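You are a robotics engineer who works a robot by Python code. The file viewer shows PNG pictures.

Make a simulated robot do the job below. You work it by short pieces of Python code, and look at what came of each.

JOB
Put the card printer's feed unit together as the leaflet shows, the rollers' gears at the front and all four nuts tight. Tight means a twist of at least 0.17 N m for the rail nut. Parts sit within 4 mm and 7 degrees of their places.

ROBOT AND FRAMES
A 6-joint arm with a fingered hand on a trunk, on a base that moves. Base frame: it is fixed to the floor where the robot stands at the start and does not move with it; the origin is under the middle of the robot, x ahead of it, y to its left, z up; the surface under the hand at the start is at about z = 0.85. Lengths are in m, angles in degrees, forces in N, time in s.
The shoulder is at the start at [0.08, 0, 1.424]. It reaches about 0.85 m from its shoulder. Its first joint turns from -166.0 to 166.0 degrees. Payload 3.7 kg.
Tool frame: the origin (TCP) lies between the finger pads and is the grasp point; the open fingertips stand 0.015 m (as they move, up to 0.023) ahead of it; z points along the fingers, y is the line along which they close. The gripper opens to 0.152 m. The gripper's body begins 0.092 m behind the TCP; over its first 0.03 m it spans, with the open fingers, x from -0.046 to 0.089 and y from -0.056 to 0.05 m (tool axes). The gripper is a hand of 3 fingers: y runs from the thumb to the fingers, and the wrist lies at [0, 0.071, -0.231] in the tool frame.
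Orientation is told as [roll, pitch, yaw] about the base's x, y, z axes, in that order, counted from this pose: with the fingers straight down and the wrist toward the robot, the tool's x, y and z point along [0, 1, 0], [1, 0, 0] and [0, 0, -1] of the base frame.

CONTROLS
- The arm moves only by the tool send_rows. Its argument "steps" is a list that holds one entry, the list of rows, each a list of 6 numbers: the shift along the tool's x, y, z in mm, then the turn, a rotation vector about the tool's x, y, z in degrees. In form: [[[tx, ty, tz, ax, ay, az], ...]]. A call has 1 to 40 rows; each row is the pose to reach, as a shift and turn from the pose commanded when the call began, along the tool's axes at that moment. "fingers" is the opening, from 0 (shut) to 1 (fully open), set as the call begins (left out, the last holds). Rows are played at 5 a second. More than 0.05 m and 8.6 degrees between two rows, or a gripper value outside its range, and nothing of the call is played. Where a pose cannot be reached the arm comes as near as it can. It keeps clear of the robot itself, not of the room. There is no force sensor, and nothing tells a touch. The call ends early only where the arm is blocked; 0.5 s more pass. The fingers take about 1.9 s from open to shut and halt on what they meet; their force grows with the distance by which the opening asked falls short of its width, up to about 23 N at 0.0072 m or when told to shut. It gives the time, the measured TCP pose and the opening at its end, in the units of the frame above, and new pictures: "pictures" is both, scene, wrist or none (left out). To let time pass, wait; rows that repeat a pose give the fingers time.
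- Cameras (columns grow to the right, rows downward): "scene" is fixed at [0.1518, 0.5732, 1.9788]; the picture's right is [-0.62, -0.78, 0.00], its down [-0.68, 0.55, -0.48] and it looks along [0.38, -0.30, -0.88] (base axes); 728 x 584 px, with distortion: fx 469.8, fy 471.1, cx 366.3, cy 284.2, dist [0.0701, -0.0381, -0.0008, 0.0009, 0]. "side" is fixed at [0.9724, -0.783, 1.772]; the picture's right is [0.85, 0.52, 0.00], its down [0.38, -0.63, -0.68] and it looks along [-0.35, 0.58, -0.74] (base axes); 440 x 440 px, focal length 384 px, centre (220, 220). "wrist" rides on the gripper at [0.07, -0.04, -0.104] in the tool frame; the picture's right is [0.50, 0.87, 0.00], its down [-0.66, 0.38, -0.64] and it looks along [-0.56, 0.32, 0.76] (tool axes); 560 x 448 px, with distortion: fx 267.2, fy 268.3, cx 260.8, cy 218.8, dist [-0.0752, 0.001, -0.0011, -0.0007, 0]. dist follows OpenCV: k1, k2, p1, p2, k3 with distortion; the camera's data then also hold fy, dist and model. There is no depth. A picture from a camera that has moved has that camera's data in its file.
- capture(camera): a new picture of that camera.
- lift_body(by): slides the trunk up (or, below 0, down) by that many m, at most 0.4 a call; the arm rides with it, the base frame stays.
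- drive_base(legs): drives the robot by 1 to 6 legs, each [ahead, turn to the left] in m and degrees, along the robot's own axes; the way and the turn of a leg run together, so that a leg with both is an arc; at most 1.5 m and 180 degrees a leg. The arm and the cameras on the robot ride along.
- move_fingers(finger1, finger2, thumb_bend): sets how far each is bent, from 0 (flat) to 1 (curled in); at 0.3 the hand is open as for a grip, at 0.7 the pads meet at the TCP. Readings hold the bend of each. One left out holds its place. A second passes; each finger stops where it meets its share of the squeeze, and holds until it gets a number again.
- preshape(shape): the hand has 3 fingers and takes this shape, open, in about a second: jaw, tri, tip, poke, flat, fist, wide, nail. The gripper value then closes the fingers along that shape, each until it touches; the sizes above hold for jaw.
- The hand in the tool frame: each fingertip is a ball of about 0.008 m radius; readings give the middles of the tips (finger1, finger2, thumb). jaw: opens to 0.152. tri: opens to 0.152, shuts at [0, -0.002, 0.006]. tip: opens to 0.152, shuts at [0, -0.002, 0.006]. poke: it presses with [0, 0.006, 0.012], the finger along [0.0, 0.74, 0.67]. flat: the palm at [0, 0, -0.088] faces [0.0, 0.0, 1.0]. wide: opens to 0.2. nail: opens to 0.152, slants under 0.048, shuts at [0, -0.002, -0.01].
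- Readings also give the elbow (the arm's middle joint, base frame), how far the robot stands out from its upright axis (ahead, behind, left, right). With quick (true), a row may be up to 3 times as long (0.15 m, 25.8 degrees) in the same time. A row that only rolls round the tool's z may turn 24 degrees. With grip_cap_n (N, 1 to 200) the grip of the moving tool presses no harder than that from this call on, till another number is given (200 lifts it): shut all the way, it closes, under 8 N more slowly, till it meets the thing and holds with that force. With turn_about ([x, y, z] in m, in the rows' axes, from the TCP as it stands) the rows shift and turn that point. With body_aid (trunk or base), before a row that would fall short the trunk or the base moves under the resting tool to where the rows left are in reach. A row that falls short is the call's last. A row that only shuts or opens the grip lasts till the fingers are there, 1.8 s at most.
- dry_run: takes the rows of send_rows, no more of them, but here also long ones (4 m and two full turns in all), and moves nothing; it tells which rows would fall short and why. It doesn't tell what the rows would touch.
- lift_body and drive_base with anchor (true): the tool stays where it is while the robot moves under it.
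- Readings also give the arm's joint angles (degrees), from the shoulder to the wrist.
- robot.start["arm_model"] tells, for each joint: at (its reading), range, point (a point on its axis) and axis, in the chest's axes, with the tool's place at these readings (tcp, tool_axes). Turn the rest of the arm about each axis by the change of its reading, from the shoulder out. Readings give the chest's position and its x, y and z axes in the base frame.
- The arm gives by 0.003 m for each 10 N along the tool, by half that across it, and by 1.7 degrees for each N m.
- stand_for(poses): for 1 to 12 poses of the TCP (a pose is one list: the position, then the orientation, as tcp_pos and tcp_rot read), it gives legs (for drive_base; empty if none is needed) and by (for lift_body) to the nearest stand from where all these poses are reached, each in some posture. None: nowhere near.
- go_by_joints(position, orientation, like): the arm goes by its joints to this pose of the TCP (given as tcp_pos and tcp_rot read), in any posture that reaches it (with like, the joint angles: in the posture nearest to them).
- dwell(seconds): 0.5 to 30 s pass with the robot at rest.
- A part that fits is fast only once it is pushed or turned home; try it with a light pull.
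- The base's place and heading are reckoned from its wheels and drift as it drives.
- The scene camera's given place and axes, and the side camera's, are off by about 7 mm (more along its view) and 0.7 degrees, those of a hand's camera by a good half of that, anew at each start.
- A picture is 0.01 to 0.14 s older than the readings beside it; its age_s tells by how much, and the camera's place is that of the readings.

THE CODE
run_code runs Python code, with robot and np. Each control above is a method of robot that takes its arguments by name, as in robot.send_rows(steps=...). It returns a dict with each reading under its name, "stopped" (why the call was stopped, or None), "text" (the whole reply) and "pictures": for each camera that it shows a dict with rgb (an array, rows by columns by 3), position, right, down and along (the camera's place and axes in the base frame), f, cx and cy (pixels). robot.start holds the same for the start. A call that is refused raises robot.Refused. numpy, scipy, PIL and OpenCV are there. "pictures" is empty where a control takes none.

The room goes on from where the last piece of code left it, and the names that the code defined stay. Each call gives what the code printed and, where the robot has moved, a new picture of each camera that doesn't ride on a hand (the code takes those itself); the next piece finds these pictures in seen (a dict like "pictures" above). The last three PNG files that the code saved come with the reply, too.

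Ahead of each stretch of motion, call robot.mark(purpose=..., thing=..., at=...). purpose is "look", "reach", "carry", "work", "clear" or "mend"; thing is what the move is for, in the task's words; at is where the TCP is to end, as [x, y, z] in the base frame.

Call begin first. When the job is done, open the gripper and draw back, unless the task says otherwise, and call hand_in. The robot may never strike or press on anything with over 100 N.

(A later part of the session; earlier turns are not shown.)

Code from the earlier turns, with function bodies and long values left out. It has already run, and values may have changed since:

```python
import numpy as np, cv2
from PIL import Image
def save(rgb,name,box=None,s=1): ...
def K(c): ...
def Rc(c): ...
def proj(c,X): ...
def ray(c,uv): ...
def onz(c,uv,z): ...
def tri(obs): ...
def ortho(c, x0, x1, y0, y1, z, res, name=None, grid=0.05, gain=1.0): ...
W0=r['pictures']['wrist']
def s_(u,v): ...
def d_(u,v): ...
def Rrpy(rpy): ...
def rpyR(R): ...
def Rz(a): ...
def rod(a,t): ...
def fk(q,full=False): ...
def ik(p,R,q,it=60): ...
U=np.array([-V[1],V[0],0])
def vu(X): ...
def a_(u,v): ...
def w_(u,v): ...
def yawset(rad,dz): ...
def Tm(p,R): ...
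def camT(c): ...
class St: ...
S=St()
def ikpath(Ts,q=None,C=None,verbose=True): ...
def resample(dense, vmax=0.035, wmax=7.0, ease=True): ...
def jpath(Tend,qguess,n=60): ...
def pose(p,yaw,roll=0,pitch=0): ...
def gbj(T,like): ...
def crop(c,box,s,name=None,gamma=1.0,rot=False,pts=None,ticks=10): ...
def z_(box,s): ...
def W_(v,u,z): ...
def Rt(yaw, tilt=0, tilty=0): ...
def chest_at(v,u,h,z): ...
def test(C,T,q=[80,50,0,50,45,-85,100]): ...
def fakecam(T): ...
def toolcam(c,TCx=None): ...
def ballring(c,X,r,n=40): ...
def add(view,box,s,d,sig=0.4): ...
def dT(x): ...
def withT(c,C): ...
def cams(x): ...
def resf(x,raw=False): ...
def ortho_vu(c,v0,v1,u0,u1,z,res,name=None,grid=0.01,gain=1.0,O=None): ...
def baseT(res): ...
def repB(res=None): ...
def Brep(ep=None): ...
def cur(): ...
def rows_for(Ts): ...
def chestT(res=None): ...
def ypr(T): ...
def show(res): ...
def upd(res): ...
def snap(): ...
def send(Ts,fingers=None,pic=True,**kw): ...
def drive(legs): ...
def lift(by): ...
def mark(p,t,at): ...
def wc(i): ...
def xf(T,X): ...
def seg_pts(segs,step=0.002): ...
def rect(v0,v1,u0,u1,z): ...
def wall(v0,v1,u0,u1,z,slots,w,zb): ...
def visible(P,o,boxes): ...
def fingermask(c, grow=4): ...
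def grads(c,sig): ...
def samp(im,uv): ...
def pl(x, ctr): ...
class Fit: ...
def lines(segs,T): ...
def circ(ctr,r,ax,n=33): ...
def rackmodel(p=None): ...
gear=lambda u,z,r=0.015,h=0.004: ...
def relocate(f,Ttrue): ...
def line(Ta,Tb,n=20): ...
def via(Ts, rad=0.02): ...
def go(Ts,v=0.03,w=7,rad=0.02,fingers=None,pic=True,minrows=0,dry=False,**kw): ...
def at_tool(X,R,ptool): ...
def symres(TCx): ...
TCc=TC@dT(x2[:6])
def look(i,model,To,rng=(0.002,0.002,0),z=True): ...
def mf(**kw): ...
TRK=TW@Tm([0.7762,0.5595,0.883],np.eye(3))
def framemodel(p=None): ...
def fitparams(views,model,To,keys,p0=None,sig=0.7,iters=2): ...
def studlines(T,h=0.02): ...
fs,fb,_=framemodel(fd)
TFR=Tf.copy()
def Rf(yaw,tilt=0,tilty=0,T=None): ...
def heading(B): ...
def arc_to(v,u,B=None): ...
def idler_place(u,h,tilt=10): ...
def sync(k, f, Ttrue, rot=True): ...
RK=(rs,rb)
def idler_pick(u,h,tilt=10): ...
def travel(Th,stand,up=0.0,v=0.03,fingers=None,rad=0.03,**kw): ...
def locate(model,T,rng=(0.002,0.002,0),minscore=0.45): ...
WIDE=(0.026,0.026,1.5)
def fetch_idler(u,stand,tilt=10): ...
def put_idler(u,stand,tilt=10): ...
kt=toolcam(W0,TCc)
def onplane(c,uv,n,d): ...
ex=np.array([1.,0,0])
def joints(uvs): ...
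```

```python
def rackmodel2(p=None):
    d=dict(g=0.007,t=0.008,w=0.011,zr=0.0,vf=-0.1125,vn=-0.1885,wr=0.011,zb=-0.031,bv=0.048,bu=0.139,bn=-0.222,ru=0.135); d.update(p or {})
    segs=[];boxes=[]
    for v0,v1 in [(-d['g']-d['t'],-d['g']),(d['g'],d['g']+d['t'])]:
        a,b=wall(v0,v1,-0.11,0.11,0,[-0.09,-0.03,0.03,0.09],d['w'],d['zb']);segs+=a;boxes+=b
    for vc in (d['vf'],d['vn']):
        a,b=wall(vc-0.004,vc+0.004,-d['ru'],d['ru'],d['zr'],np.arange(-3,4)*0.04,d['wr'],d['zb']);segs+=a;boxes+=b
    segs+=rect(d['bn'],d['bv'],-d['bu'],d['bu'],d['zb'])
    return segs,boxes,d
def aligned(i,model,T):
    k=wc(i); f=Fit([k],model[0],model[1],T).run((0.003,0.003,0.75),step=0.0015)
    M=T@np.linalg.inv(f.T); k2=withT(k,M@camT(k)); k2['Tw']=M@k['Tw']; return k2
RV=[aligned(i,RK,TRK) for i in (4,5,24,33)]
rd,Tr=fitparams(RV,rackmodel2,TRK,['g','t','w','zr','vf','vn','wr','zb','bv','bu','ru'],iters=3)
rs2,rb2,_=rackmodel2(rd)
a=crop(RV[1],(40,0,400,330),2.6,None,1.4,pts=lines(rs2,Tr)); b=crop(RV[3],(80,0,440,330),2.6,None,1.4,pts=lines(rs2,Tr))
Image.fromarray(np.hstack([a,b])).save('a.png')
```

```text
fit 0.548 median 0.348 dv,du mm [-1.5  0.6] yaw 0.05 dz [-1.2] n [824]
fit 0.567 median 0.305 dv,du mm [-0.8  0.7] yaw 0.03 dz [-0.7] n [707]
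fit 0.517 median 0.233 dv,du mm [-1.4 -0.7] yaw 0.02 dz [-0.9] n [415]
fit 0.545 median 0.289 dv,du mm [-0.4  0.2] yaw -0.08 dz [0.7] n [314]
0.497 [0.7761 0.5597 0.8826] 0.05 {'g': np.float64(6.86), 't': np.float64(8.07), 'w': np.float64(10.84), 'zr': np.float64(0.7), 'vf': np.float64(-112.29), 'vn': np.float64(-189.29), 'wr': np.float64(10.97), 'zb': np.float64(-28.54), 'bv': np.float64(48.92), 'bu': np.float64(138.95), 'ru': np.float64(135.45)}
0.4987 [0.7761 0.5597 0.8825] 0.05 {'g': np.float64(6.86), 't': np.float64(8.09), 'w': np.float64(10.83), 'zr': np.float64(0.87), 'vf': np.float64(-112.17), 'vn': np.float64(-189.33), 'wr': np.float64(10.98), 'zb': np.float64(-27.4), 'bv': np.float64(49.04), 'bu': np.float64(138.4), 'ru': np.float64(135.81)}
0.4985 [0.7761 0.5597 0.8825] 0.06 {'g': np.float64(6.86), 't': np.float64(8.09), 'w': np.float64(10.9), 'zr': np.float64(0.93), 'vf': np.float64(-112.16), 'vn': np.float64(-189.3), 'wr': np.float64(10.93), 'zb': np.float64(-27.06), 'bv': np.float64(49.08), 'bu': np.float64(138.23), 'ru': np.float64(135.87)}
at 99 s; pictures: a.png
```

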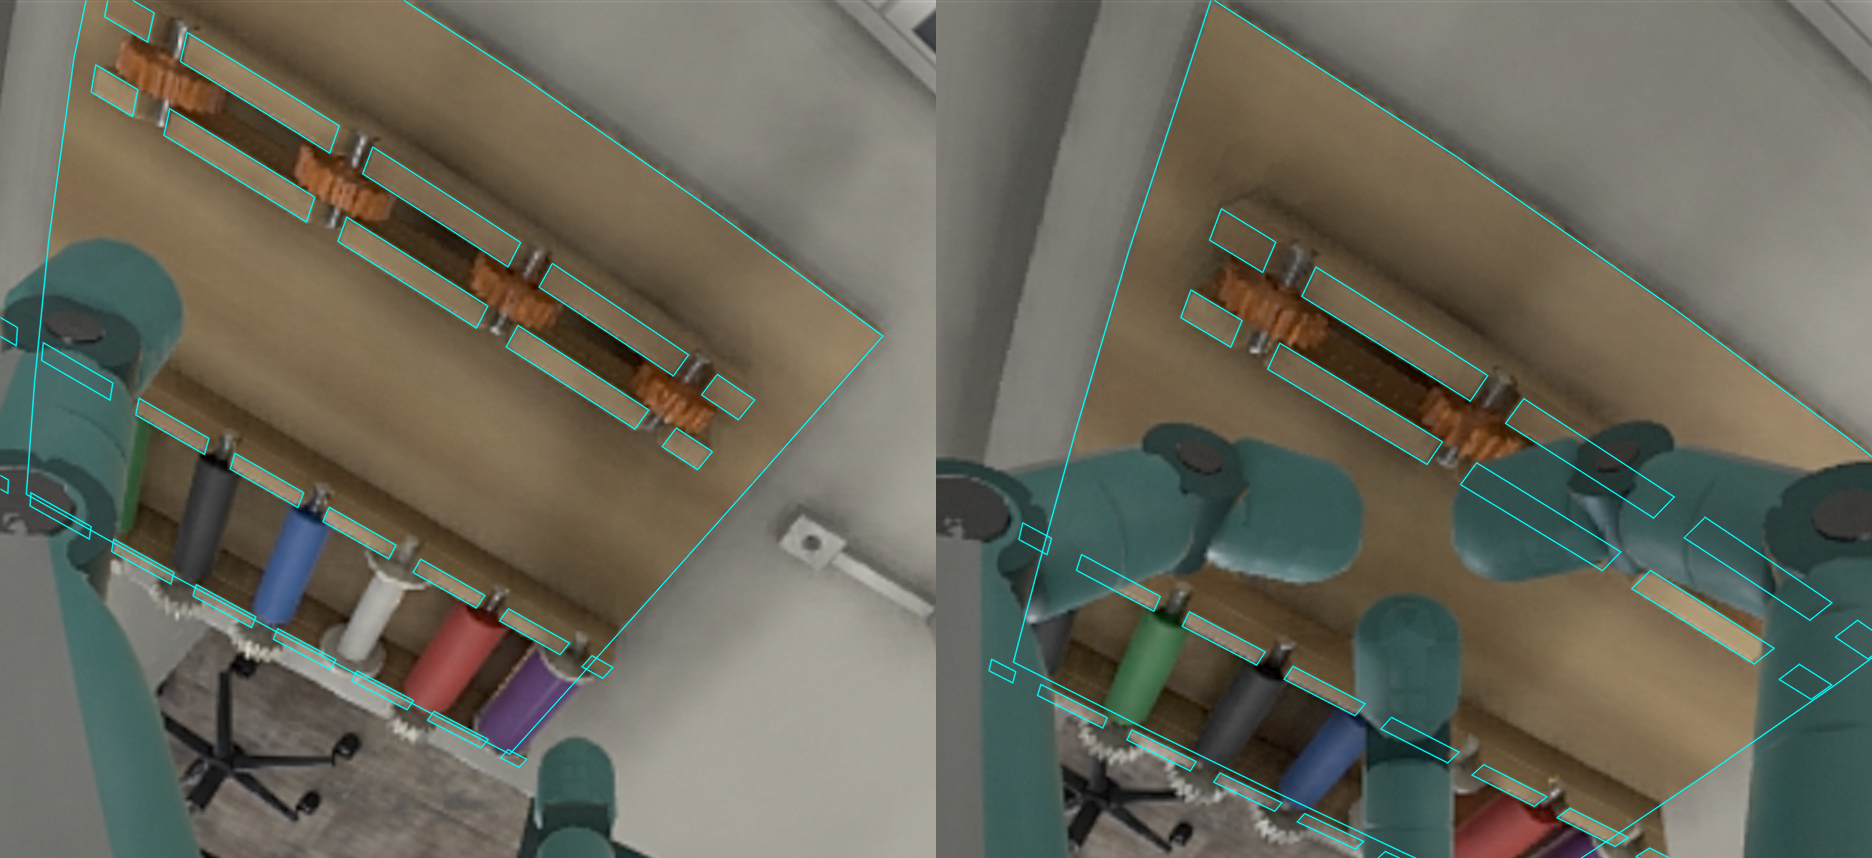

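```python
rd.update(g=0.007,t=0.008,w=0.011,zr=0.0004,zb=-0.0275)
rs2,rb2,_=rackmodel2(rd); RK=(rs2,rb2)
def locate(model,T,rng=(0.002,0.002,0),minscore=0.40):
    k,f=look(-1,model,T,rng); sc=f.score(f.M,0.7)
    if sc<minscore or abs(f.x[3])>0.004:
        crop(k,(0,0,560,448),2.5,'bad.png',1.5,pts=lines(model[0],f.T)); raise Exception('poor fit')
    sync(k,f,T); return k,f
fetch_idler(0.09,(0.206,0.41))
```

```text
leg [1.162 4.747] heading 85.4
ik worst 0.0000 min [  79.   41.   49.   50. -108.  106.] max [ 79.  57.  81.  53. -96. 118.] end [ 79.  57.  49.  50. -96. 106.]
t 100.3 stop None open 0.0202 bend [0.71, 0.71, 0.57] q [79.6, 56.8, 0.0, 49.4, 50.2, -96.0, 106.1] trunk [-0.637, 0.203]
t 106.0 stop None open 0.0202 bend [0.71, 0.71, 0.57] q [79.5, 56.8, 0.0, 49.5, 50.1, -95.8, 106.1] trunk [-0.637, 0.203]
base [0.2071 0.4055 0.    ] 85.54 [0.1416, 0.4283, 93.0]
pic 42 cmd [0.7767 0.6555 0.9445] [ -0.    10.   -89.86] | cam [-1.1, -0.4, -1.3] [-0.16, 0.03, -0.06] fk [-0.4, 0.0, 0.1] [-0.25, -0.17, -0.02] tcp [-0.4, -1.1, -0.5]
fit 0.471 median 0.2 dv,du mm [0.  4.8] yaw 0.08 dz [0.5] n [443]
base [0.2068 0.4014 0.    ] 85.46 object seen higher by mm 0.5
sync shift mm [-0.5 -0.1 -0.9] [-0.21 -0.07 -0.04]
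ik worst 0.0000 min [ 79.  56.  40.  50. -95.  99.] max [ 79.  57.  48.  50. -89. 105.] end [ 79.  56.  40.  50. -89.  99.]
t 107.2 stop None open 0.0202 bend [0.71, 0.71, 0.57] q [78.6, 56.3, 0.0, 39.9, 49.7, -88.8, 99.1] trunk [-0.637, 0.203]
pic 43 cmd [0.7762 0.6586 0.8945] [ -0.  10. -90.] | cam [0.5, -0.2, 0.8] [0.08, 0.01, 0.13] fk [0.6, -0.0, 1.0] [0.0, -0.17, 0.09] tcp [-0.2, -0.8, 1.2]
fit 0.457 median 0.279 dv,du mm [-0.1  0.7] yaw 0.07 dz [0.4] n [330]
base [0.2067 0.4013 0.    ] 85.4 object seen higher by mm 0.4
sync shift mm [ 0.4 -0.1  0.2] [ 0.04 -0.08  0.11]
ik worst 0.0000 min [ 79.  56.  36.  50. -88.  96.] max [ 79.  57.  39.  50. -86.  99.] end [ 79.  57.  36.  50. -86.  96.]
t 108.3 stop None open 0.0202 bend [0.71, 0.71, 0.57] q [78.5, 56.5, 0.0, 36.3, 49.8, -86.5, 96.5] trunk [-0.637, 0.203]
pic 44 cmd [0.7762 0.6586 0.8797] [  0.  10. -90.] | cam [0.8, -1.9, 0.5] [-0.01, -0.1, 0.02] fk [0.8, 0.0, 1.3] [-0.07, -0.18, 0.04] tcp [-0.1, -0.2, 1.8]
t 109.6 stop None open 0.0037 bend [0.73, 0.73, 0.9] q [78.5, 56.5, 0.0, 36.4, 49.8, -86.5, 96.5] trunk [-0.637, 0.203]
pic 45 cmd [0.7762 0.6586 0.8797] [  0.  10. -90.] | cam [0.9, -1.7, 0.3] [0.02, -0.1, -0.02] fk [0.9, -0.4, 1.8] [-0.16, -0.2, 0.04] tcp [1.0, -0.3, 0.6]
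[[0.0109, 0.0059, -0.0092], [-0.0119, 0.0068, -0.0093], [0.0009, -0.006, -0.0107]]
ik worst 0.0000 min [ 79.  56.  37.  50. -90.  97.] max [ 79.  56.  42.  50. -87. 101.] end [ 79.  56.  42.  50. -90. 101.]
t 111.2 stop None open 0.0031 bend [0.73, 0.73, 0.91] q [78.6, 55.9, 0.0, 43.0, 49.6, -90.4, 101.1] trunk [-0.637, 0.203]
pic 46 cmd [0.7762 0.6586 0.9045] [  0.  10. -90.] | cam [-0.2, 0.5, -0.3] [0.01, -0.14, 0.01] fk [-0.5, 0.1, 1.3] [-0.15, -0.12, -0.07] tcp [1.0, 0.6, 1.2]
[[0.0109, 0.0059, -0.0092], [-0.0119, 0.0068, -0.0093], [0.0001, -0.0069, -0.0121]]
at 111 s; pictures: scene, side, a.png
```

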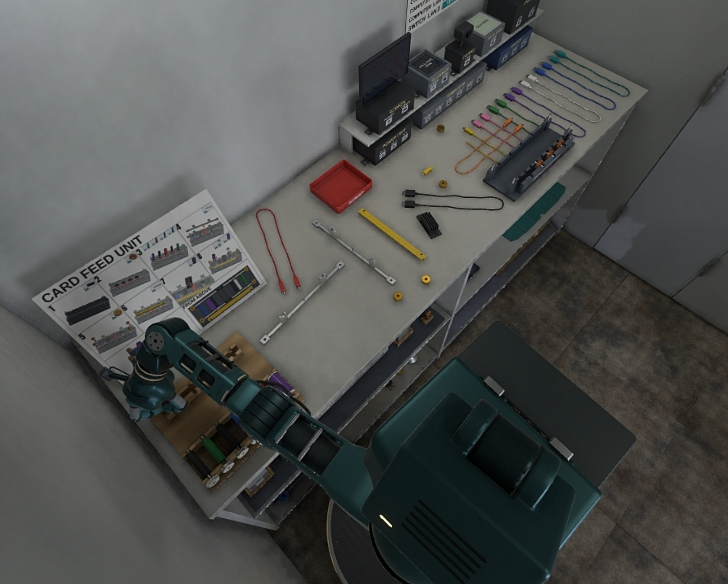

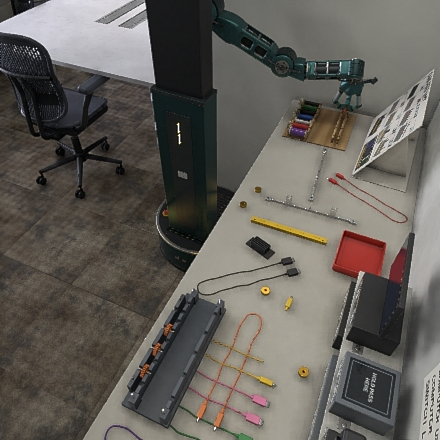

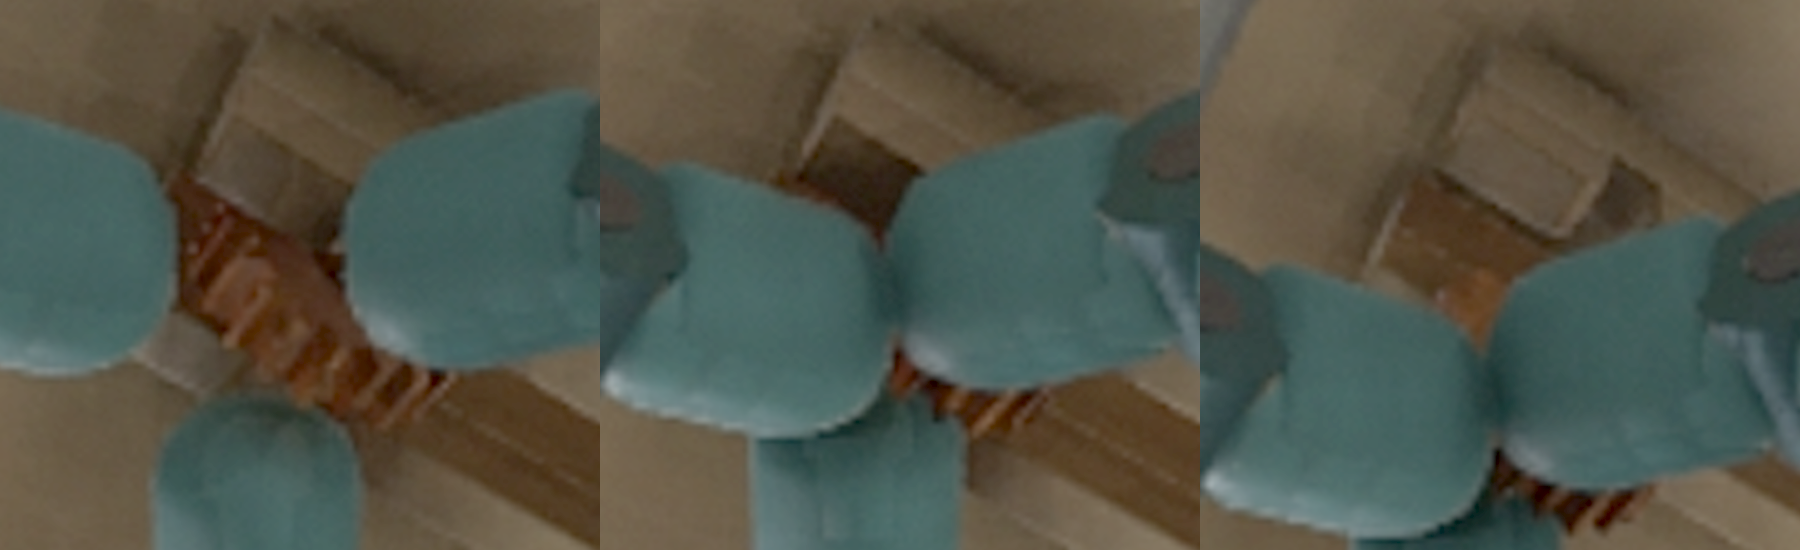

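```python
put_idler(0.084,(0.07,-0.68))
```

```text
leg [-1.09  -5.201] heading 80.2
ik worst 0.0000 min [  79.   40.   44.   50. -111.  102.] max [ 79.  56.  87.  55. -92. 121.] end [  79.   40.   87.   55. -111.  121.]
t 113.0 stop None open 0.0031 bend [0.73, 0.73, 0.91] q [79.1, 39.8, 0.0, 87.9, 55.4, -111.3, 121.5] trunk [-0.637, 0.203]
t 118.5 stop None open 0.0031 bend [0.73, 0.73, 0.91] q [79.1, 40.0, 0.0, 87.6, 55.4, -111.5, 121.6] trunk [-0.637, 0.203]
base [ 0.0673 -0.677   0.    ] 79.74 [0.1505, -0.6594, 87.5]
pic 47 cmd [ 0.5604 -0.4834  0.9537] [  0.    10.   -91.61] | cam [3.5, 0.3, 0.4] [0.06, 0.03, 0.04] fk [0.1, 0.5, 1.4] [-0.08, -0.06, -0.07] tcp [1.8, -0.3, 0.7]
fit 0.462 median 0.173 dv,du mm [2.5 7.1] yaw 0.26 dz [0.1] n [554]
base [ 0.0641 -0.6816  0.    ] 79.48 object seen higher by mm 0.1
sync shift mm [1.2 0.2 0.5] [-0.01 -0.01 -0.02]
ik worst 0.0000 min [  78.   38.   83.   54. -111.  117.] max [  79.   40.   87.   55. -108.  121.] end [  78.   38.   83.   54. -108.  117.]
t 120.0 stop None open 0.0031 bend [0.73, 0.73, 0.91] q [78.4, 38.4, 0.0, 83.6, 53.7, -108.1, 117.0] trunk [-0.637, 0.203]
pic 48 cmd [ 0.5615 -0.4825  0.9247] [  0.    10.   -91.16] | cam [0.8, -1.6, -0.3] [0.09, 0.04, -0.34] fk [-1.5, -0.2, 0.7] [0.03, -0.07, -0.38] tcp [0.3, -1.3, 1.1]
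fit 0.463 median 0.296 dv,du mm [0.8 0. ] yaw -0.08 dz [0.3] n [440]
base [ 0.0635 -0.6824  0.    ] 79.56 object seen higher by mm 0.3
sync shift mm [-0.2 -0.6 -0.1] [ 0.06 -0.02 -0.36]
ik worst 0.0000 min [  78.   37.   81.   53. -108.  113.] max [  78.   38.   83.   53. -106.  116.] end [  78.   37.   81.   53. -106.  113.]
t 121.9 stop None open 0.0031 bend [0.73, 0.73, 0.91] q [78.4, 36.9, 0.0, 81.0, 52.9, -106.1, 113.2] trunk [-0.637, 0.203]
pic 49 cmd [ 0.5615 -0.4825  0.9009] [  0.    10.   -91.16] | cam [-0.6, -0.1, 1.2] [0.01, -0.04, 0.43] fk [-1.8, 1.2, 0.8] [0.02, -0.06, 0.36] tcp [-0.6, 0.3, 1.6]
fit 0.464 median 0.215 dv,du mm [ 0.  -0.1] yaw 0.1 dz [0.1] n [298]
pinch rel slot [-0.4 -0.6  7.8]
t 124.6 stop None open 0.0192 bend [0.71, 0.71, 0.57] q [78.4, 39.6, 0.0, 84.6, 54.5, -109.7, 118.4] trunk [-0.637, 0.203]
pic 50 cmd [ 0.5615 -0.4825  0.9387] [  0.    10.   -91.16] | cam [-1.7, 0.0, 0.1] [0.11, -0.07, 0.28] fk [-1.6, 0.5, 0.9] [-0.16, -0.11, 0.33] tcp [-0.5, -0.9, -0.1]
fit 0.453 median 0.278 dv,du mm [-0.1  0.1] yaw 0.01 dz [0.5] n [491]
at 125 s; pictures: scene, side, a.png
```

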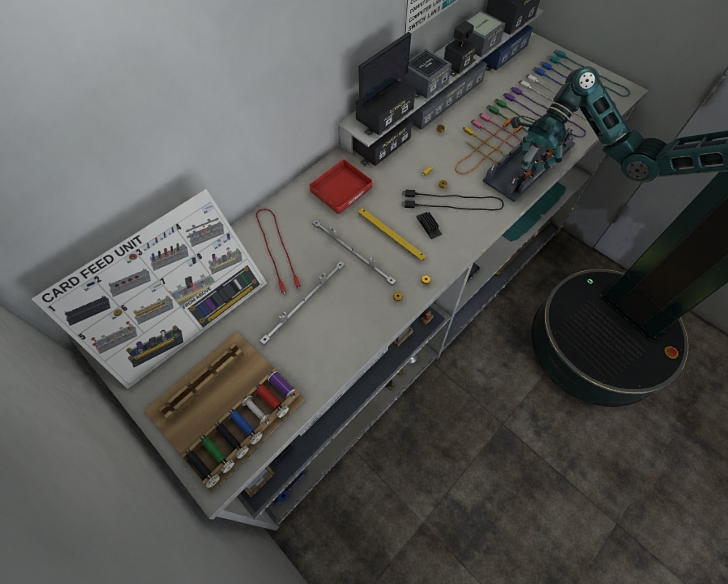

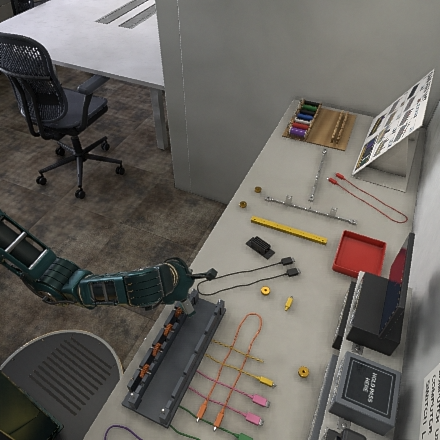

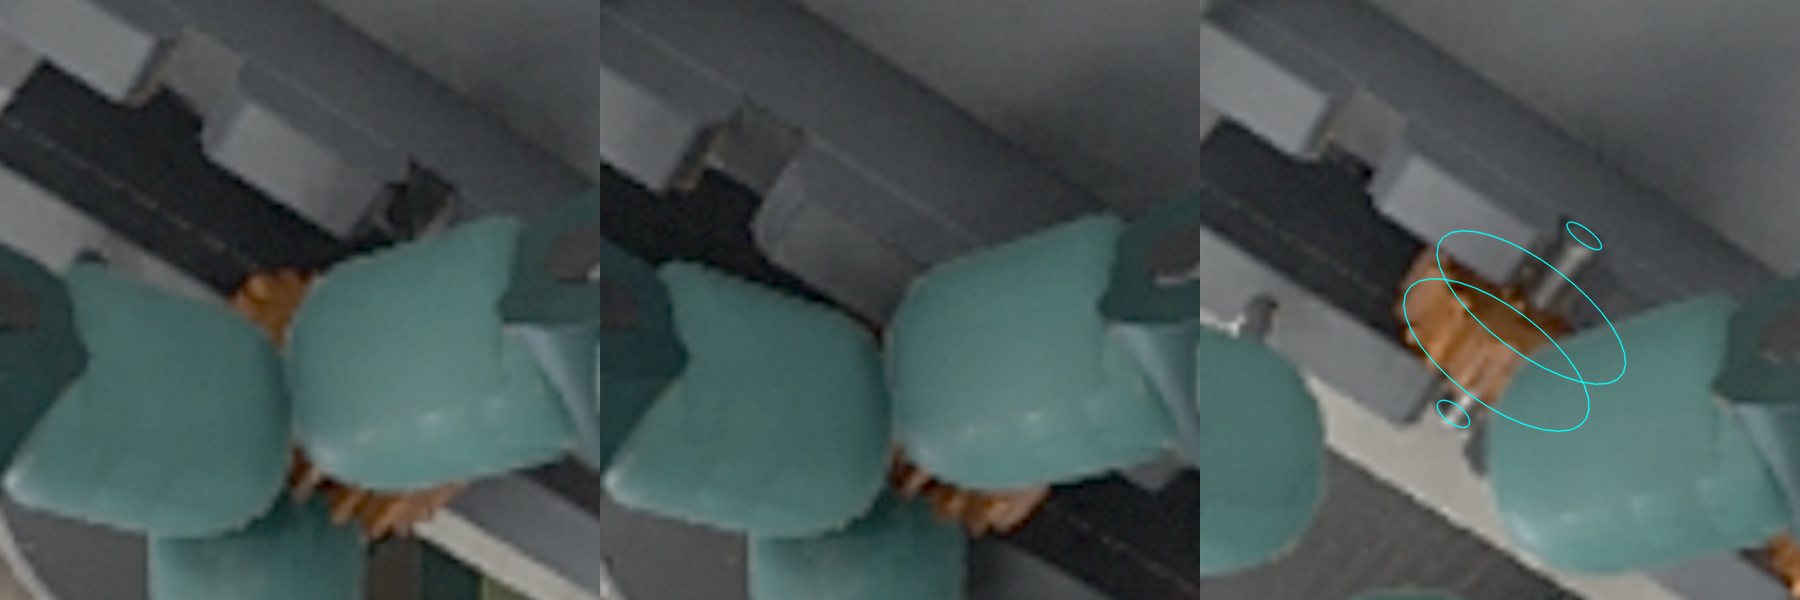

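```python
def cylsil(c,A,B,r):
    A=np.array(A,float);B=np.array(B,float);d=(B-A)/np.linalg.norm(B-A); w=c['position']-A; w-=d*(w@d); D=np.linalg.norm(w); w/=D; n=np.cross(d,w); out=[]
    for sg in (-1,1):
        o=w*r*r/D+sg*n*r*np.sqrt(1-(r/D)**2); out.append(np.linspace(A+o,B+o,8))
    return out
def cyl(c,T,v0,v1,r):
    return cylsil(c,xf(T,[v0,0,0]),xf(T,[v1,0,0]),r)+[xf(T,circ((v,0,0),r,0)) for v in (v0,v1)]
def roller(c,T,r): return cyl(c,T,-0.032,0.032,r)+cyl(c,T,-0.053,-0.045,0.015)+cyl(c,T,0.032,0.043,0.003)
def spool(c,T,r): return cyl(c,T,-0.031,0.031,r)+[xf(T,circ((v,0,0),0.014,0)) for v in (-0.032,0.032)]+cyl(c,T,0.032,0.043,0.003)
VR=-0.1507
RAD=[0.013,0.012,0.007,0.009,0.008,0.009,0.008]
def rackparts(c,z=-0.006):
    L=[]
    for i,r_ in enumerate(RAD):
        T=TRK@Tm([VR,(i-3)*0.04,z],np.eye(3)); L+=(spool if i in (0,2) else roller)(c,T,r_)
    return L
k=RV[0]; crop(k,(100,80,300,240),8,'a.png',1.5,pts=rackparts(k))
k=aligned(6,RK,TRK); crop(k,(120,220,260,340),10,'b.png',1.5,pts=rackparts(k))
```

```text
fit 0.539 median 0.25 dv,du mm [-0.4  0.6] yaw -0.08 dz [0.2] n [610]
at 125 s; pictures: a.png, b.png
```

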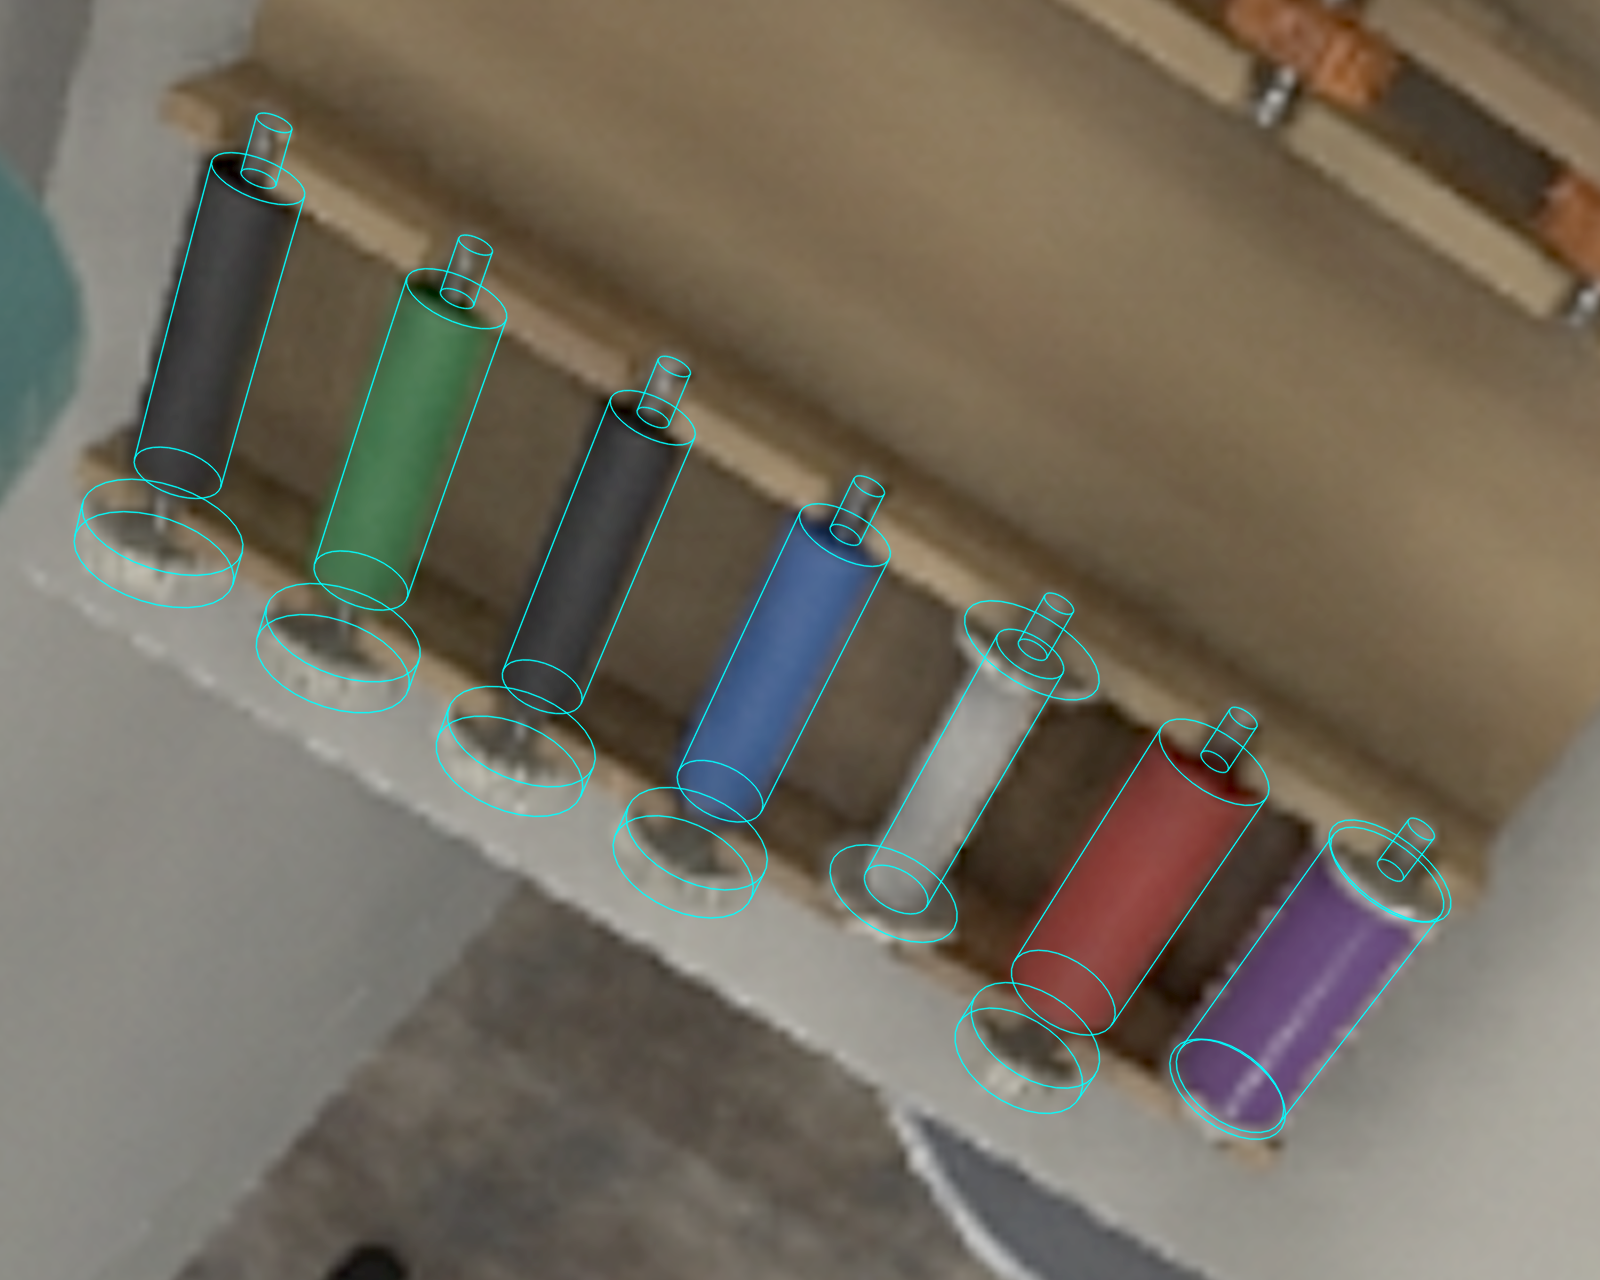

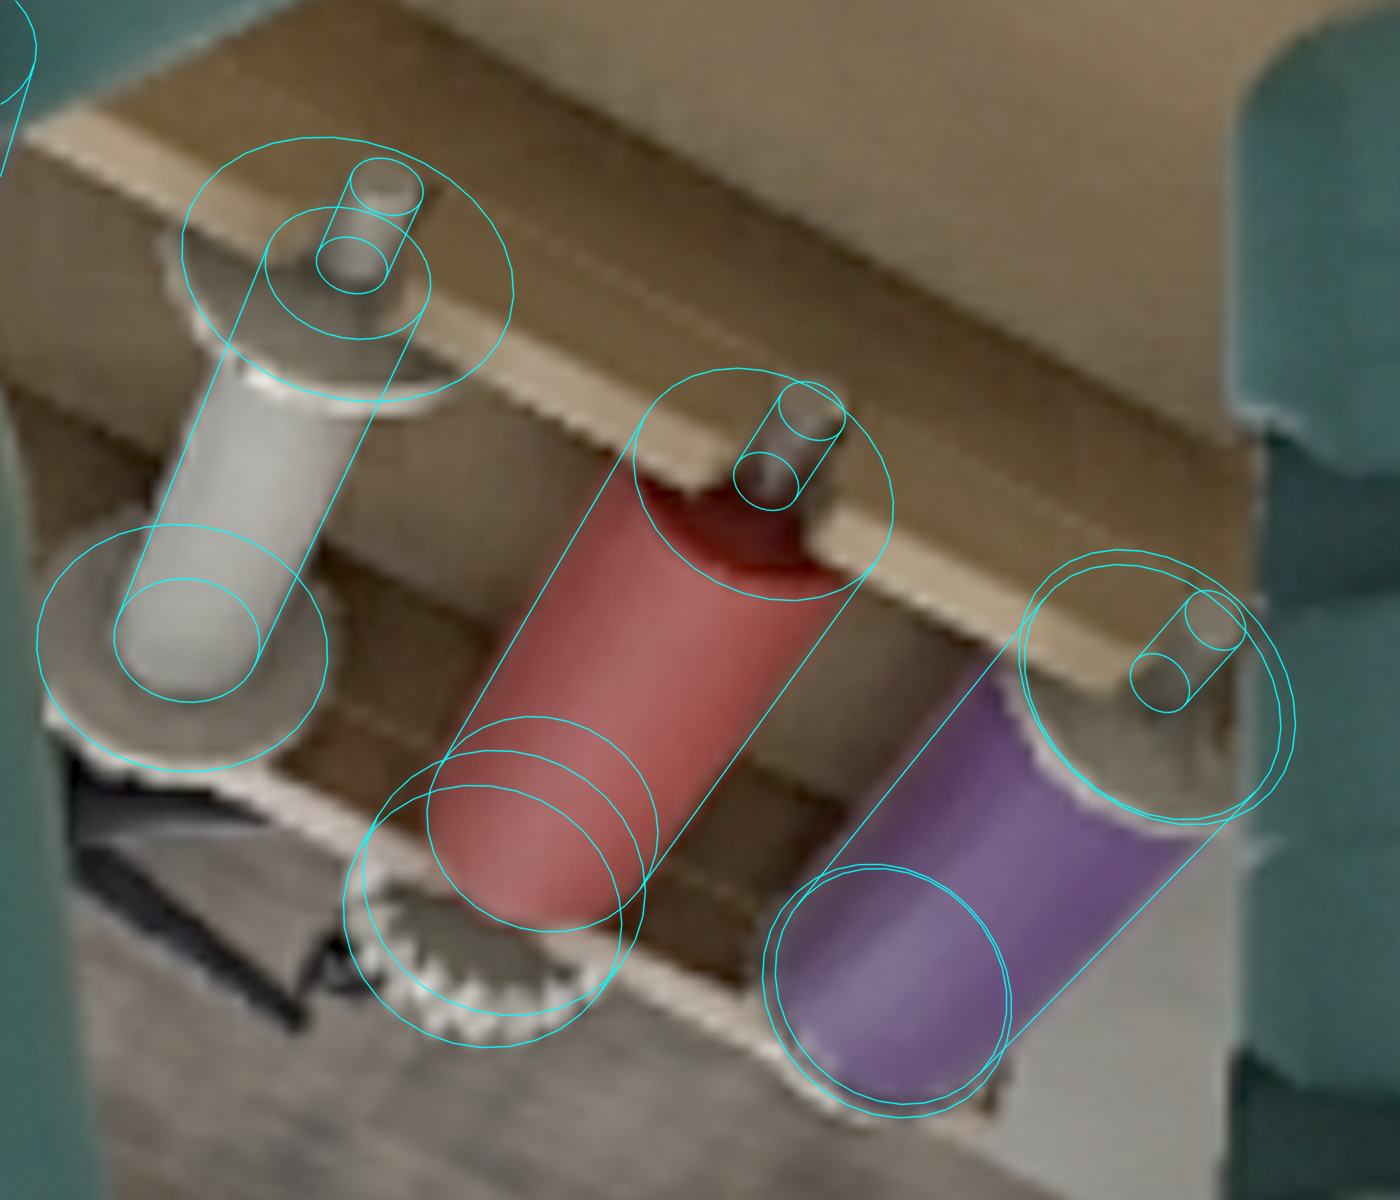

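```python
def fingerpts(r,az,shape='jaw'):
    r=r*1e3
    if shape=='jaw':
        J=[(r,6.2),(np.interp(r,[8,21,84],[23,32.9,80.4]),np.interp(r,[8,21,84],[-15,-16.8,-20.1])),(np.interp(r,[8,21,84],[49,53.4,69.2]),np.interp(r,[8,21,84],[-44.5,-45.8,-51.9])),(32,-95)]
    else:
        J=[(r,-10),(r+22.5,-19.7),(53.6+0.62*(r-6),-44.5-0.2*(r-6)),(32,-95)]
    e=np.array([np.cos(np.radians(az)),np.sin(np.radians(az))]); P_=[];Rr=[]
    for (a,b),(ra,rb) in zip(zip(J[:-1],J[1:]),[(8,9.5),(9.5,11),(11,12)]):
        for t in np.linspace(0,1,12):
            q=np.array(a)*(1-t)+np.array(b)*t; P_.append(np.r_[e*q[0],q[1]]*1e-3); Rr.append((ra*(1-t)+rb*t)*1e-3)
    return np.array(P_),np.array(Rr)
def sd_box(P_,b):
    c=(np.array(b[::2])+b[1::2])/2;h=(np.array(b[1::2])-b[::2])/2; q=np.abs(P_-c)-h
    return np.linalg.norm(np.maximum(q,0),axis=1)+np.minimum(q.max(1),0)
def sd_cyl(P_,c,ax,h,r):
    q=P_-c; a=np.abs(q[:,ax])-h; b=np.linalg.norm(np.delete(q,ax,1),axis=1)-r
    return np.hypot(np.maximum(a,0),np.maximum(b,0))+np.minimum(np.maximum(a,b),0)
def clearance(T,rs_,obs,To,shape='jaw'):
    out={}
    for nm,r_,az in zip(('f1','f2','th'),rs_,(30,150,270)):
        P_,Rr=fingerpts(r_,az,shape); P_=xf(np.linalg.inv(To)@T,P_)
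        ds=[((sd_box(P_,o[1]) if len(o)==2 else sd_cyl(P_,*o[1:]))-Rr).min() for o in obs]; i=int(np.argmin(ds)); out[nm]=(obs[i][0],round(float(ds[i])*1e3,1))
    return out
FOBS=[('wall',b) for b in fb]+[('stud',np.array([a*0.038,b*0.145,0.011]),2,0.011,0.0025) for a in (-1,1) for b in (-1,1)]+[('pin',np.array([-0.061,b*0.112,0.006]),2,0.006,0.002) for b in (-1,1)]+[('idler',np.array([-0.049,u,-0.007]),0,0.004,0.014) for u in (-0.084,-0.028,0.028,0.084)]
def rackobs(ids):
    o=[('wall',b) for b in rb2]+[('board',(-0.22,0.05,-0.14,0.14,-0.04,-0.0275)),('ROOM',(-1,1,0.195,0.3,-1,1))]
    for i in ids:
        c=np.array([VR,(i-3)*0.04,-0.0065]); o.append(('r%d'%i,c,0,0.033,RAD[i]))
        o+=[('fl%d'%i,c+[s*0.032,0,0],0,0.001,0.015) for s in (-1,1)] if i in (0,2) else [('g%d'%i,c+[-0.049,0,0],0,0.004,0.015)]
    return o
RF=0.016
def PR(R_,up=0): return np.array([0,RF/2-np.sqrt((R_+0.008)**2-up**2),0.0062+up])
def roller_pick(i,h,tilt=0,up=0): return at_tool(xf(TRK,[VR,(i-3)*0.04+0.0005,-0.0065+h]),Rf(-90,tilt,0,TRK),PR(RAD[i],up))
def roller_place(u,h,Pt,tilt=0): return at_tool(xf(TFR,[0,u,-0.0065+h]),Rf(-90,tilt),Pt)
for i,u,tp,tf in [(6,-0.056,5,0),(5,-0.112,0,-15),(4,0.056,0,0),(3,0.112,0,0),(1,0,-12,0)]:
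    R_=RAD[i]; rt=2*(R_+0.008)-RF/2; op=(RF+0.005,RF+0.005,rt+0.0035); up=0.003 if i==1 else 0
    left=[j for j in range(7) if j<i or j==2]
    print(i,'pick',clearance(roller_pick(i,0,tp,up),op,rackobs(left),TRK),'place',clearance(roller_place(u,0,PR(R_,up),tf),op,FOBS+[('nb',np.array([0,u+s*0.056,-0.0065]),0,0.033,0.009) for s in (-1,1)],TFR))
    ur=0.5595+(i-3)*0.04; uf=-0.5766+u
    print('   ',[test(chest_at(0.105,ur-0.27,89,1.3465),roller_pick(i,h,tp)) for h in (0,0.085)],[test(chest_at(0.085,max(uf-0.2,-0.78),89,1.3465),roller_place(u,h,PR(R_),tf)) for h in (0,0.065)])
```

```text
6 pick {'f1': ('wall', 2.4), 'f2': ('wall', 2.5), 'th': ('board', 14.7)} place {'f1': ('wall', 3.0), 'f2': ('wall', 3.0), 'th': ('nb', 15.5)}
    [([79, 44, 48, 44, -85, 99], np.float64(0.0)), ([79, 46, 64, 45, -97, 111], np.float64(0.0))] [([90, 42, 58, 40, -98, 97], np.float64(0.0)), ([90, 45, 68, 42, -107, 105], np.float64(0.0))]
5 pick {'f1': ('wall', 3.3), 'f2': ('wall', 3.4), 'th': ('board', 13.0)} place {'f1': ('wall', 2.4), 'f2': ('wall', 2.4), 'th': ('nb', 6.5)}
    [([77, 45, 48, 39, -85, 102], np.float64(0.0)), ([77, 47, 64, 39, -98, 112], np.float64(0.0))] [([89, 43, 61, 26, -102, 96], np.float64(0.0)), ([89, 45, 69, 27, -112, 102], np.float64(0.0))]
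4 pick {'f1': ('wall', 3.3), 'f2': ('wall', 3.4), 'th': ('board', 13.0)} place {'f1': ('wall', 3.0), 'f2': ('wall', 3.0), 'th': ('nb', 15.5)}
    [([77, 45, 48, 39, -85, 102], np.float64(0.0)), ([77, 47, 63, 39, -98, 112], np.float64(0.0))] [([84, 43, 57, 40, -94, 101], np.float64(0.0)), ([84, 45, 67, 41, -103, 109], np.float64(0.0))]
3 pick {'f1': ('fl2', 0.9), 'f2': ('fl2', 0.9), 'th': ('board', 13.0)} place {'f1': ('wall', 3.0), 'f2': ('wall', 3.0), 'th': ('nb', 14.9)}
    [([77, 45, 48, 39, -85, 102], np.float64(0.0)), ([77, 47, 64, 39, -98, 112], np.float64(0.0))] [([85, 44, 56, 40, -94, 100], np.float64(0.0)), ([85, 46, 66, 41, -103, 108], np.float64(0.0))]
1 pick {'f1': ('r0', -0.2), 'f2': ('r0', -0.2), 'th': ('r2', -3.2)} place {'f1': ('wall', 4.4), 'f2': ('wall', 4.6), 'th': ('nb', 13.9)}
    [([72, 49, 44, 27, -84, 106], np.float64(0.0)), ([72, 50, 59, 27, -100, 114], np.float64(0.0))] [([85, 43, 57, 40, -94, 101], np.float64(0.0)), ([85, 45, 67, 41, -104, 109], np.float64(0.0))]
at 125 s; pictures: none, as the robot has not moved
```

```python
def bend(r): return round(0.3+(0.084-r)/0.190,3)
def preroller(R_,cf=0.005,ct=0.0035):
    mf(finger1=bend(RF+cf),finger2=bend(RF+cf),thumb_bend=bend(2*(R_+0.008)-RF/2+ct))
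mark('reach','black roller',roller_pick(6,0,5)[:3,3])
lift(0.07)
preroller(0.008)
Th=roller_pick(6,0.075,5); Th[:3,3]-=0.03*U
travel(Th,(0.105,0.40),grip_cap_n=14)
k,f=locate(RK,TRK,WIDE)
def rackparts(c,ids=range(7),z=-0.0065):
    L=[]
    for i in ids:
        T=TRK@Tm([VR,(i-3)*0.04+0.0005,z],np.eye(3)); L+=(spool if i in (0,2) else roller)(c,T,RAD[i])
    return L
def roller(c,T,r): return cyl(c,T,-0.033,0.033,r)+cyl(c,T,-0.053,-0.045,0.015)+cyl(c,T,0.033,0.042,0.003)
def synced(k,f,T):
    M=T@np.linalg.inv(f.T); k2=withT(k,M@camT(k)); k2['Tw']=M@k['Tw']; return k2
k2=synced(k,f,TRK)
crop(k2,(60,20,420,330),4,'a.png',1.5,pts=rackparts(k2,[4,5,6])+lines(rs2,TRK))
```

```text
t 126.0 stop None open 0.0192 bend [0.71, 0.71, 0.57] q [78.4, 39.4, 0.0, 84.6, 54.4, -109.6, 118.4] trunk [-0.707, 0.133]
t 127.3 stop None open 0.0116 bend [0.73, 0.73, 0.59] q [78.4, 39.5, 0.0, 84.6, 54.5, -109.6, 118.4] trunk [-0.707, 0.133]
[[0.0101, 0.0068, -0.009], [-0.0107, 0.0054, -0.0077], [0.0001, -0.0172, -0.0055]]
leg [ 1.087 16.484] heading 96.0
ik worst 0.0000 min [  79.   40.   60.   45. -109.  107.] max [ 88.  47.  83.  53. -96. 118.] end [ 88.  47.  60.  45. -96. 107.]
t 129.0 stop None open 0.0223 bend [0.65, 0.64, 0.59] q [88.5, 46.8, 0.0, 60.1, 45.0, -96.8, 106.8] trunk [-0.707, 0.133]
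t 134.4 stop None open 0.0292 bend [0.63, 0.63, 0.58] q [88.5, 46.7, 0.0, 60.2, 45.0, -96.8, 106.9] trunk [-0.707, 0.133]
base [0.1196 0.4162 0.    ] 94.86 [0.0527, 0.4375, 103.0]
pic 51 cmd [0.6451 0.6468 0.957 ] [  0.     5.   -91.19] | cam [-1.5, 0.9, 0.4] [-0.06, 0.01, 0.49] fk [-1.0, 0.5, 0.3] [-0.18, -0.06, 0.35] tcp [-3.2, 1.2, 0.6]
fit 0.457 median 0.176 dv,du mm [3.3 6.2] yaw -0.1 dz [-1.3] n [495]
base [0.1166 0.4089 0.    ] 94.96 object seen higher by mm -1.3
sync shift mm [-0.8  0.5  1.5] [-0.12 -0.02  0.42]
at 134 s; pictures: scene, side, a.png
```

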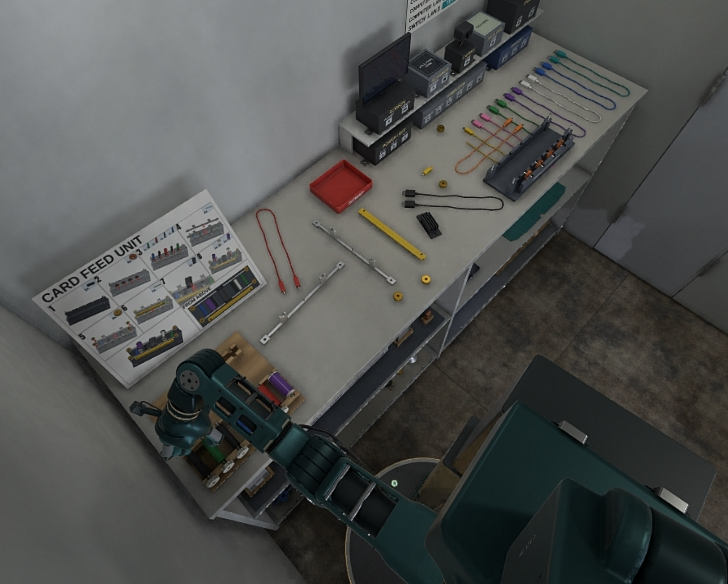

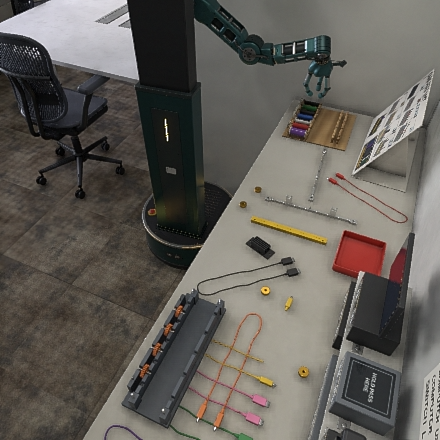

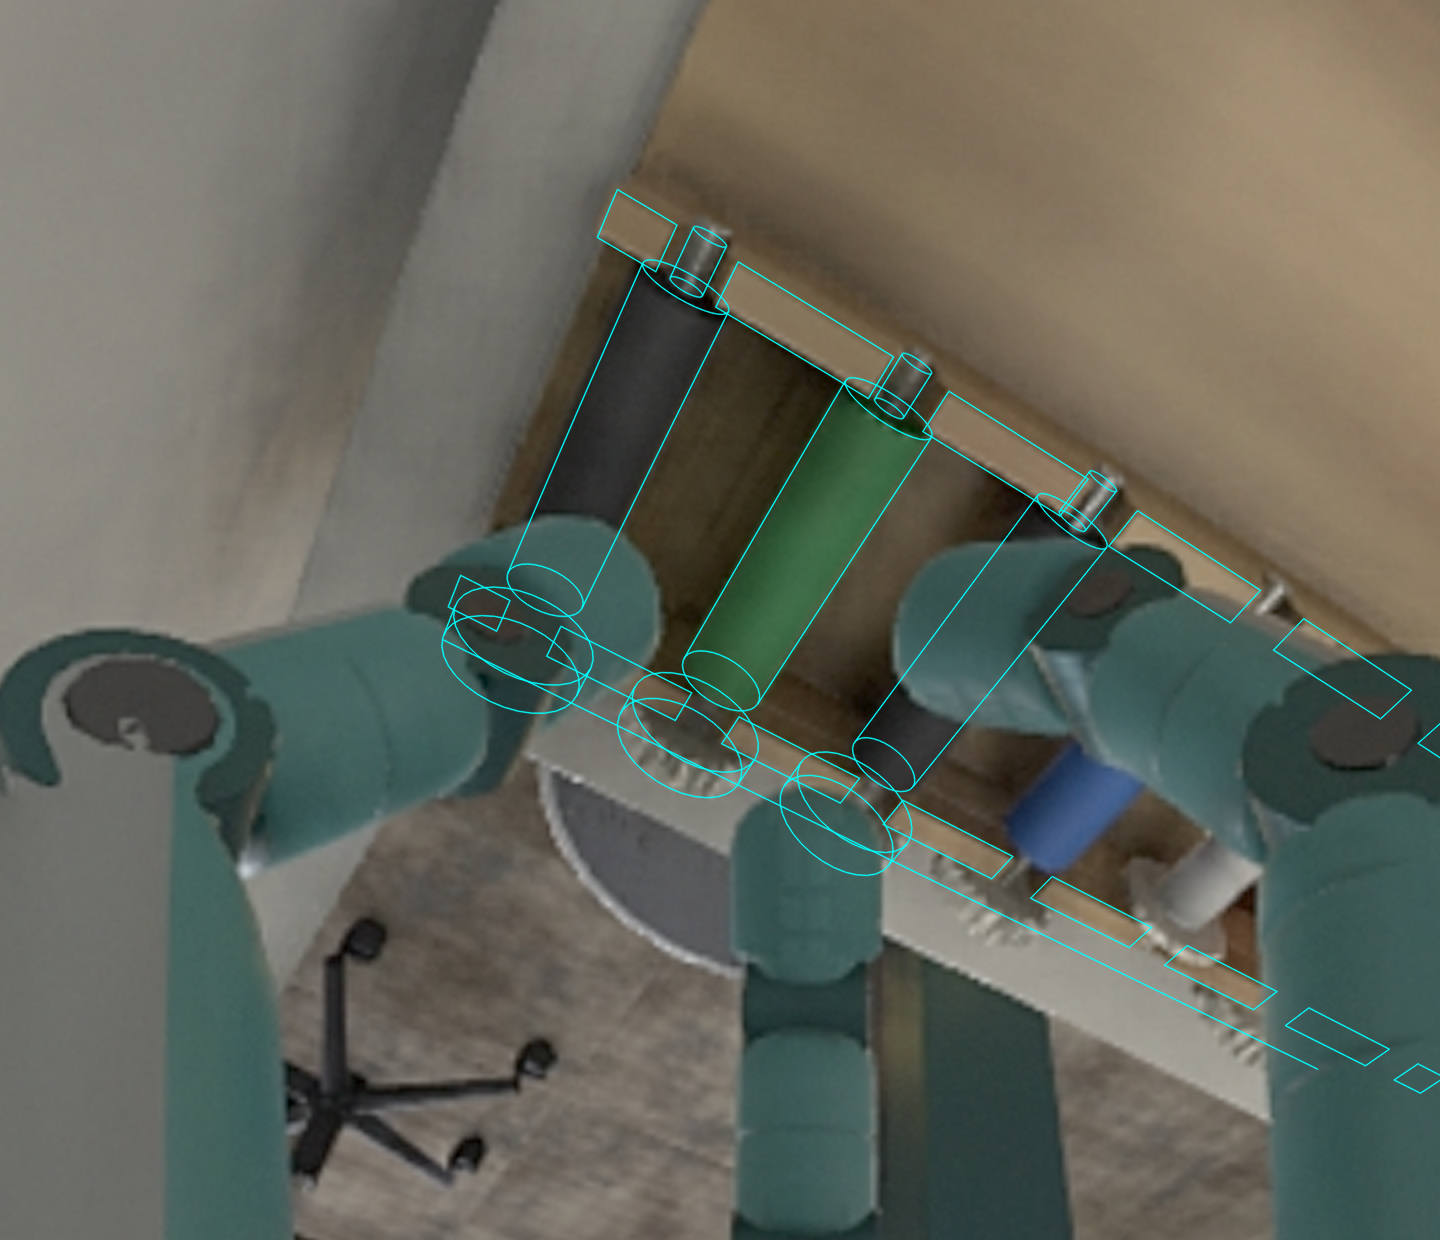

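```python
print(S.last['fingertips'])
go([roller_pick(6,0.045,5),roller_pick(6,0.022,5)],v=0.02)
k,f=locate(RK,TRK); k2=synced(k,f,TRK)
a=crop(k2,(160,70,380,290),4,None,1.6,pts=rackparts(k2,[6]))
go([roller_pick(6,0,5)],v=0.008)
k,f=look(-1,RK,TRK); k2=synced(k,f,TRK)
b=crop(k2,(160,70,380,290),4,None,1.6,pts=rackparts(k2,[6]))
print('tips rel roller',np.round((xf(np.linalg.inv(TRK)@k2['Tw'],k['tips'])-[VR,0.1205,-0.0065])*1e3,1))
Image.fromarray(np.hstack([a,b])).save('a.png')
```

```text
[[0.0191, 0.0111, 0.0063], [-0.0196, 0.0112, 0.0062], [-0.0001, -0.0292, 0.0061]]
ik worst 0.0000 min [ 85.  43.  55.  44. -96. 103.] max [ 88.  46.  60.  45. -89. 107.] end [ 85.  43.  55.  44. -89. 103.]
t 136.6 stop None open 0.0292 bend [0.63, 0.63, 0.58] q [84.7, 43.3, 0.0, 55.0, 44.2, -88.5, 103.1] trunk [-0.707, 0.133]
pic 52 cmd [0.6255 0.6715 0.904 ] [  0.   5. -90.] | cam [-0.1, 0.9, -2.7] [-0.05, -0.11, -0.18] fk [1.5, -0.3, -1.8] [-0.16, -0.13, -0.12] tcp [-0.9, -0.3, -2.6]
fit 0.43 median 0.286 dv,du mm [0.7 1. ] yaw 0.05 dz [0.9] n [347]
base [0.1158 0.4084 0.    ] 94.91 object seen higher by mm 0.9
sync shift mm [ 0.5  0.2 -2.4] [-0.1  -0.12 -0.15]
ik worst 0.0000 min [ 85.  43.  50.  44. -88. 100.] max [ 85.  44.  54.  44. -85. 103.] end [ 85.  44.  50.  44. -85. 100.]
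t 137.8 stop None open 0.029 bend [0.63, 0.63, 0.58] q [84.6, 44.0, 0.0, 49.8, 44.4, -85.6, 99.8] trunk [-0.707, 0.133]
pic 53 cmd [0.6255 0.6715 0.882 ] [  0.   5. -90.] | cam [0.6, -0.2, 1.8] [0.05, -0.05, 0.27] fk [1.6, -0.5, 2.6] [-0.03, -0.12, 0.26] tcp [1.3, -0.0, 3.6]
fit 0.461 median 0.295 dv,du mm [ 0.1 -0.2] yaw -0.06 dz [-1.1] n [303]
tips rel roller [[ 18.2 -17.7   1. ]
 [-18.2 -17.    1.6]
 [ -0.3  22.1   4.5]]
at 138 s; pictures: scene, side, a.png
```

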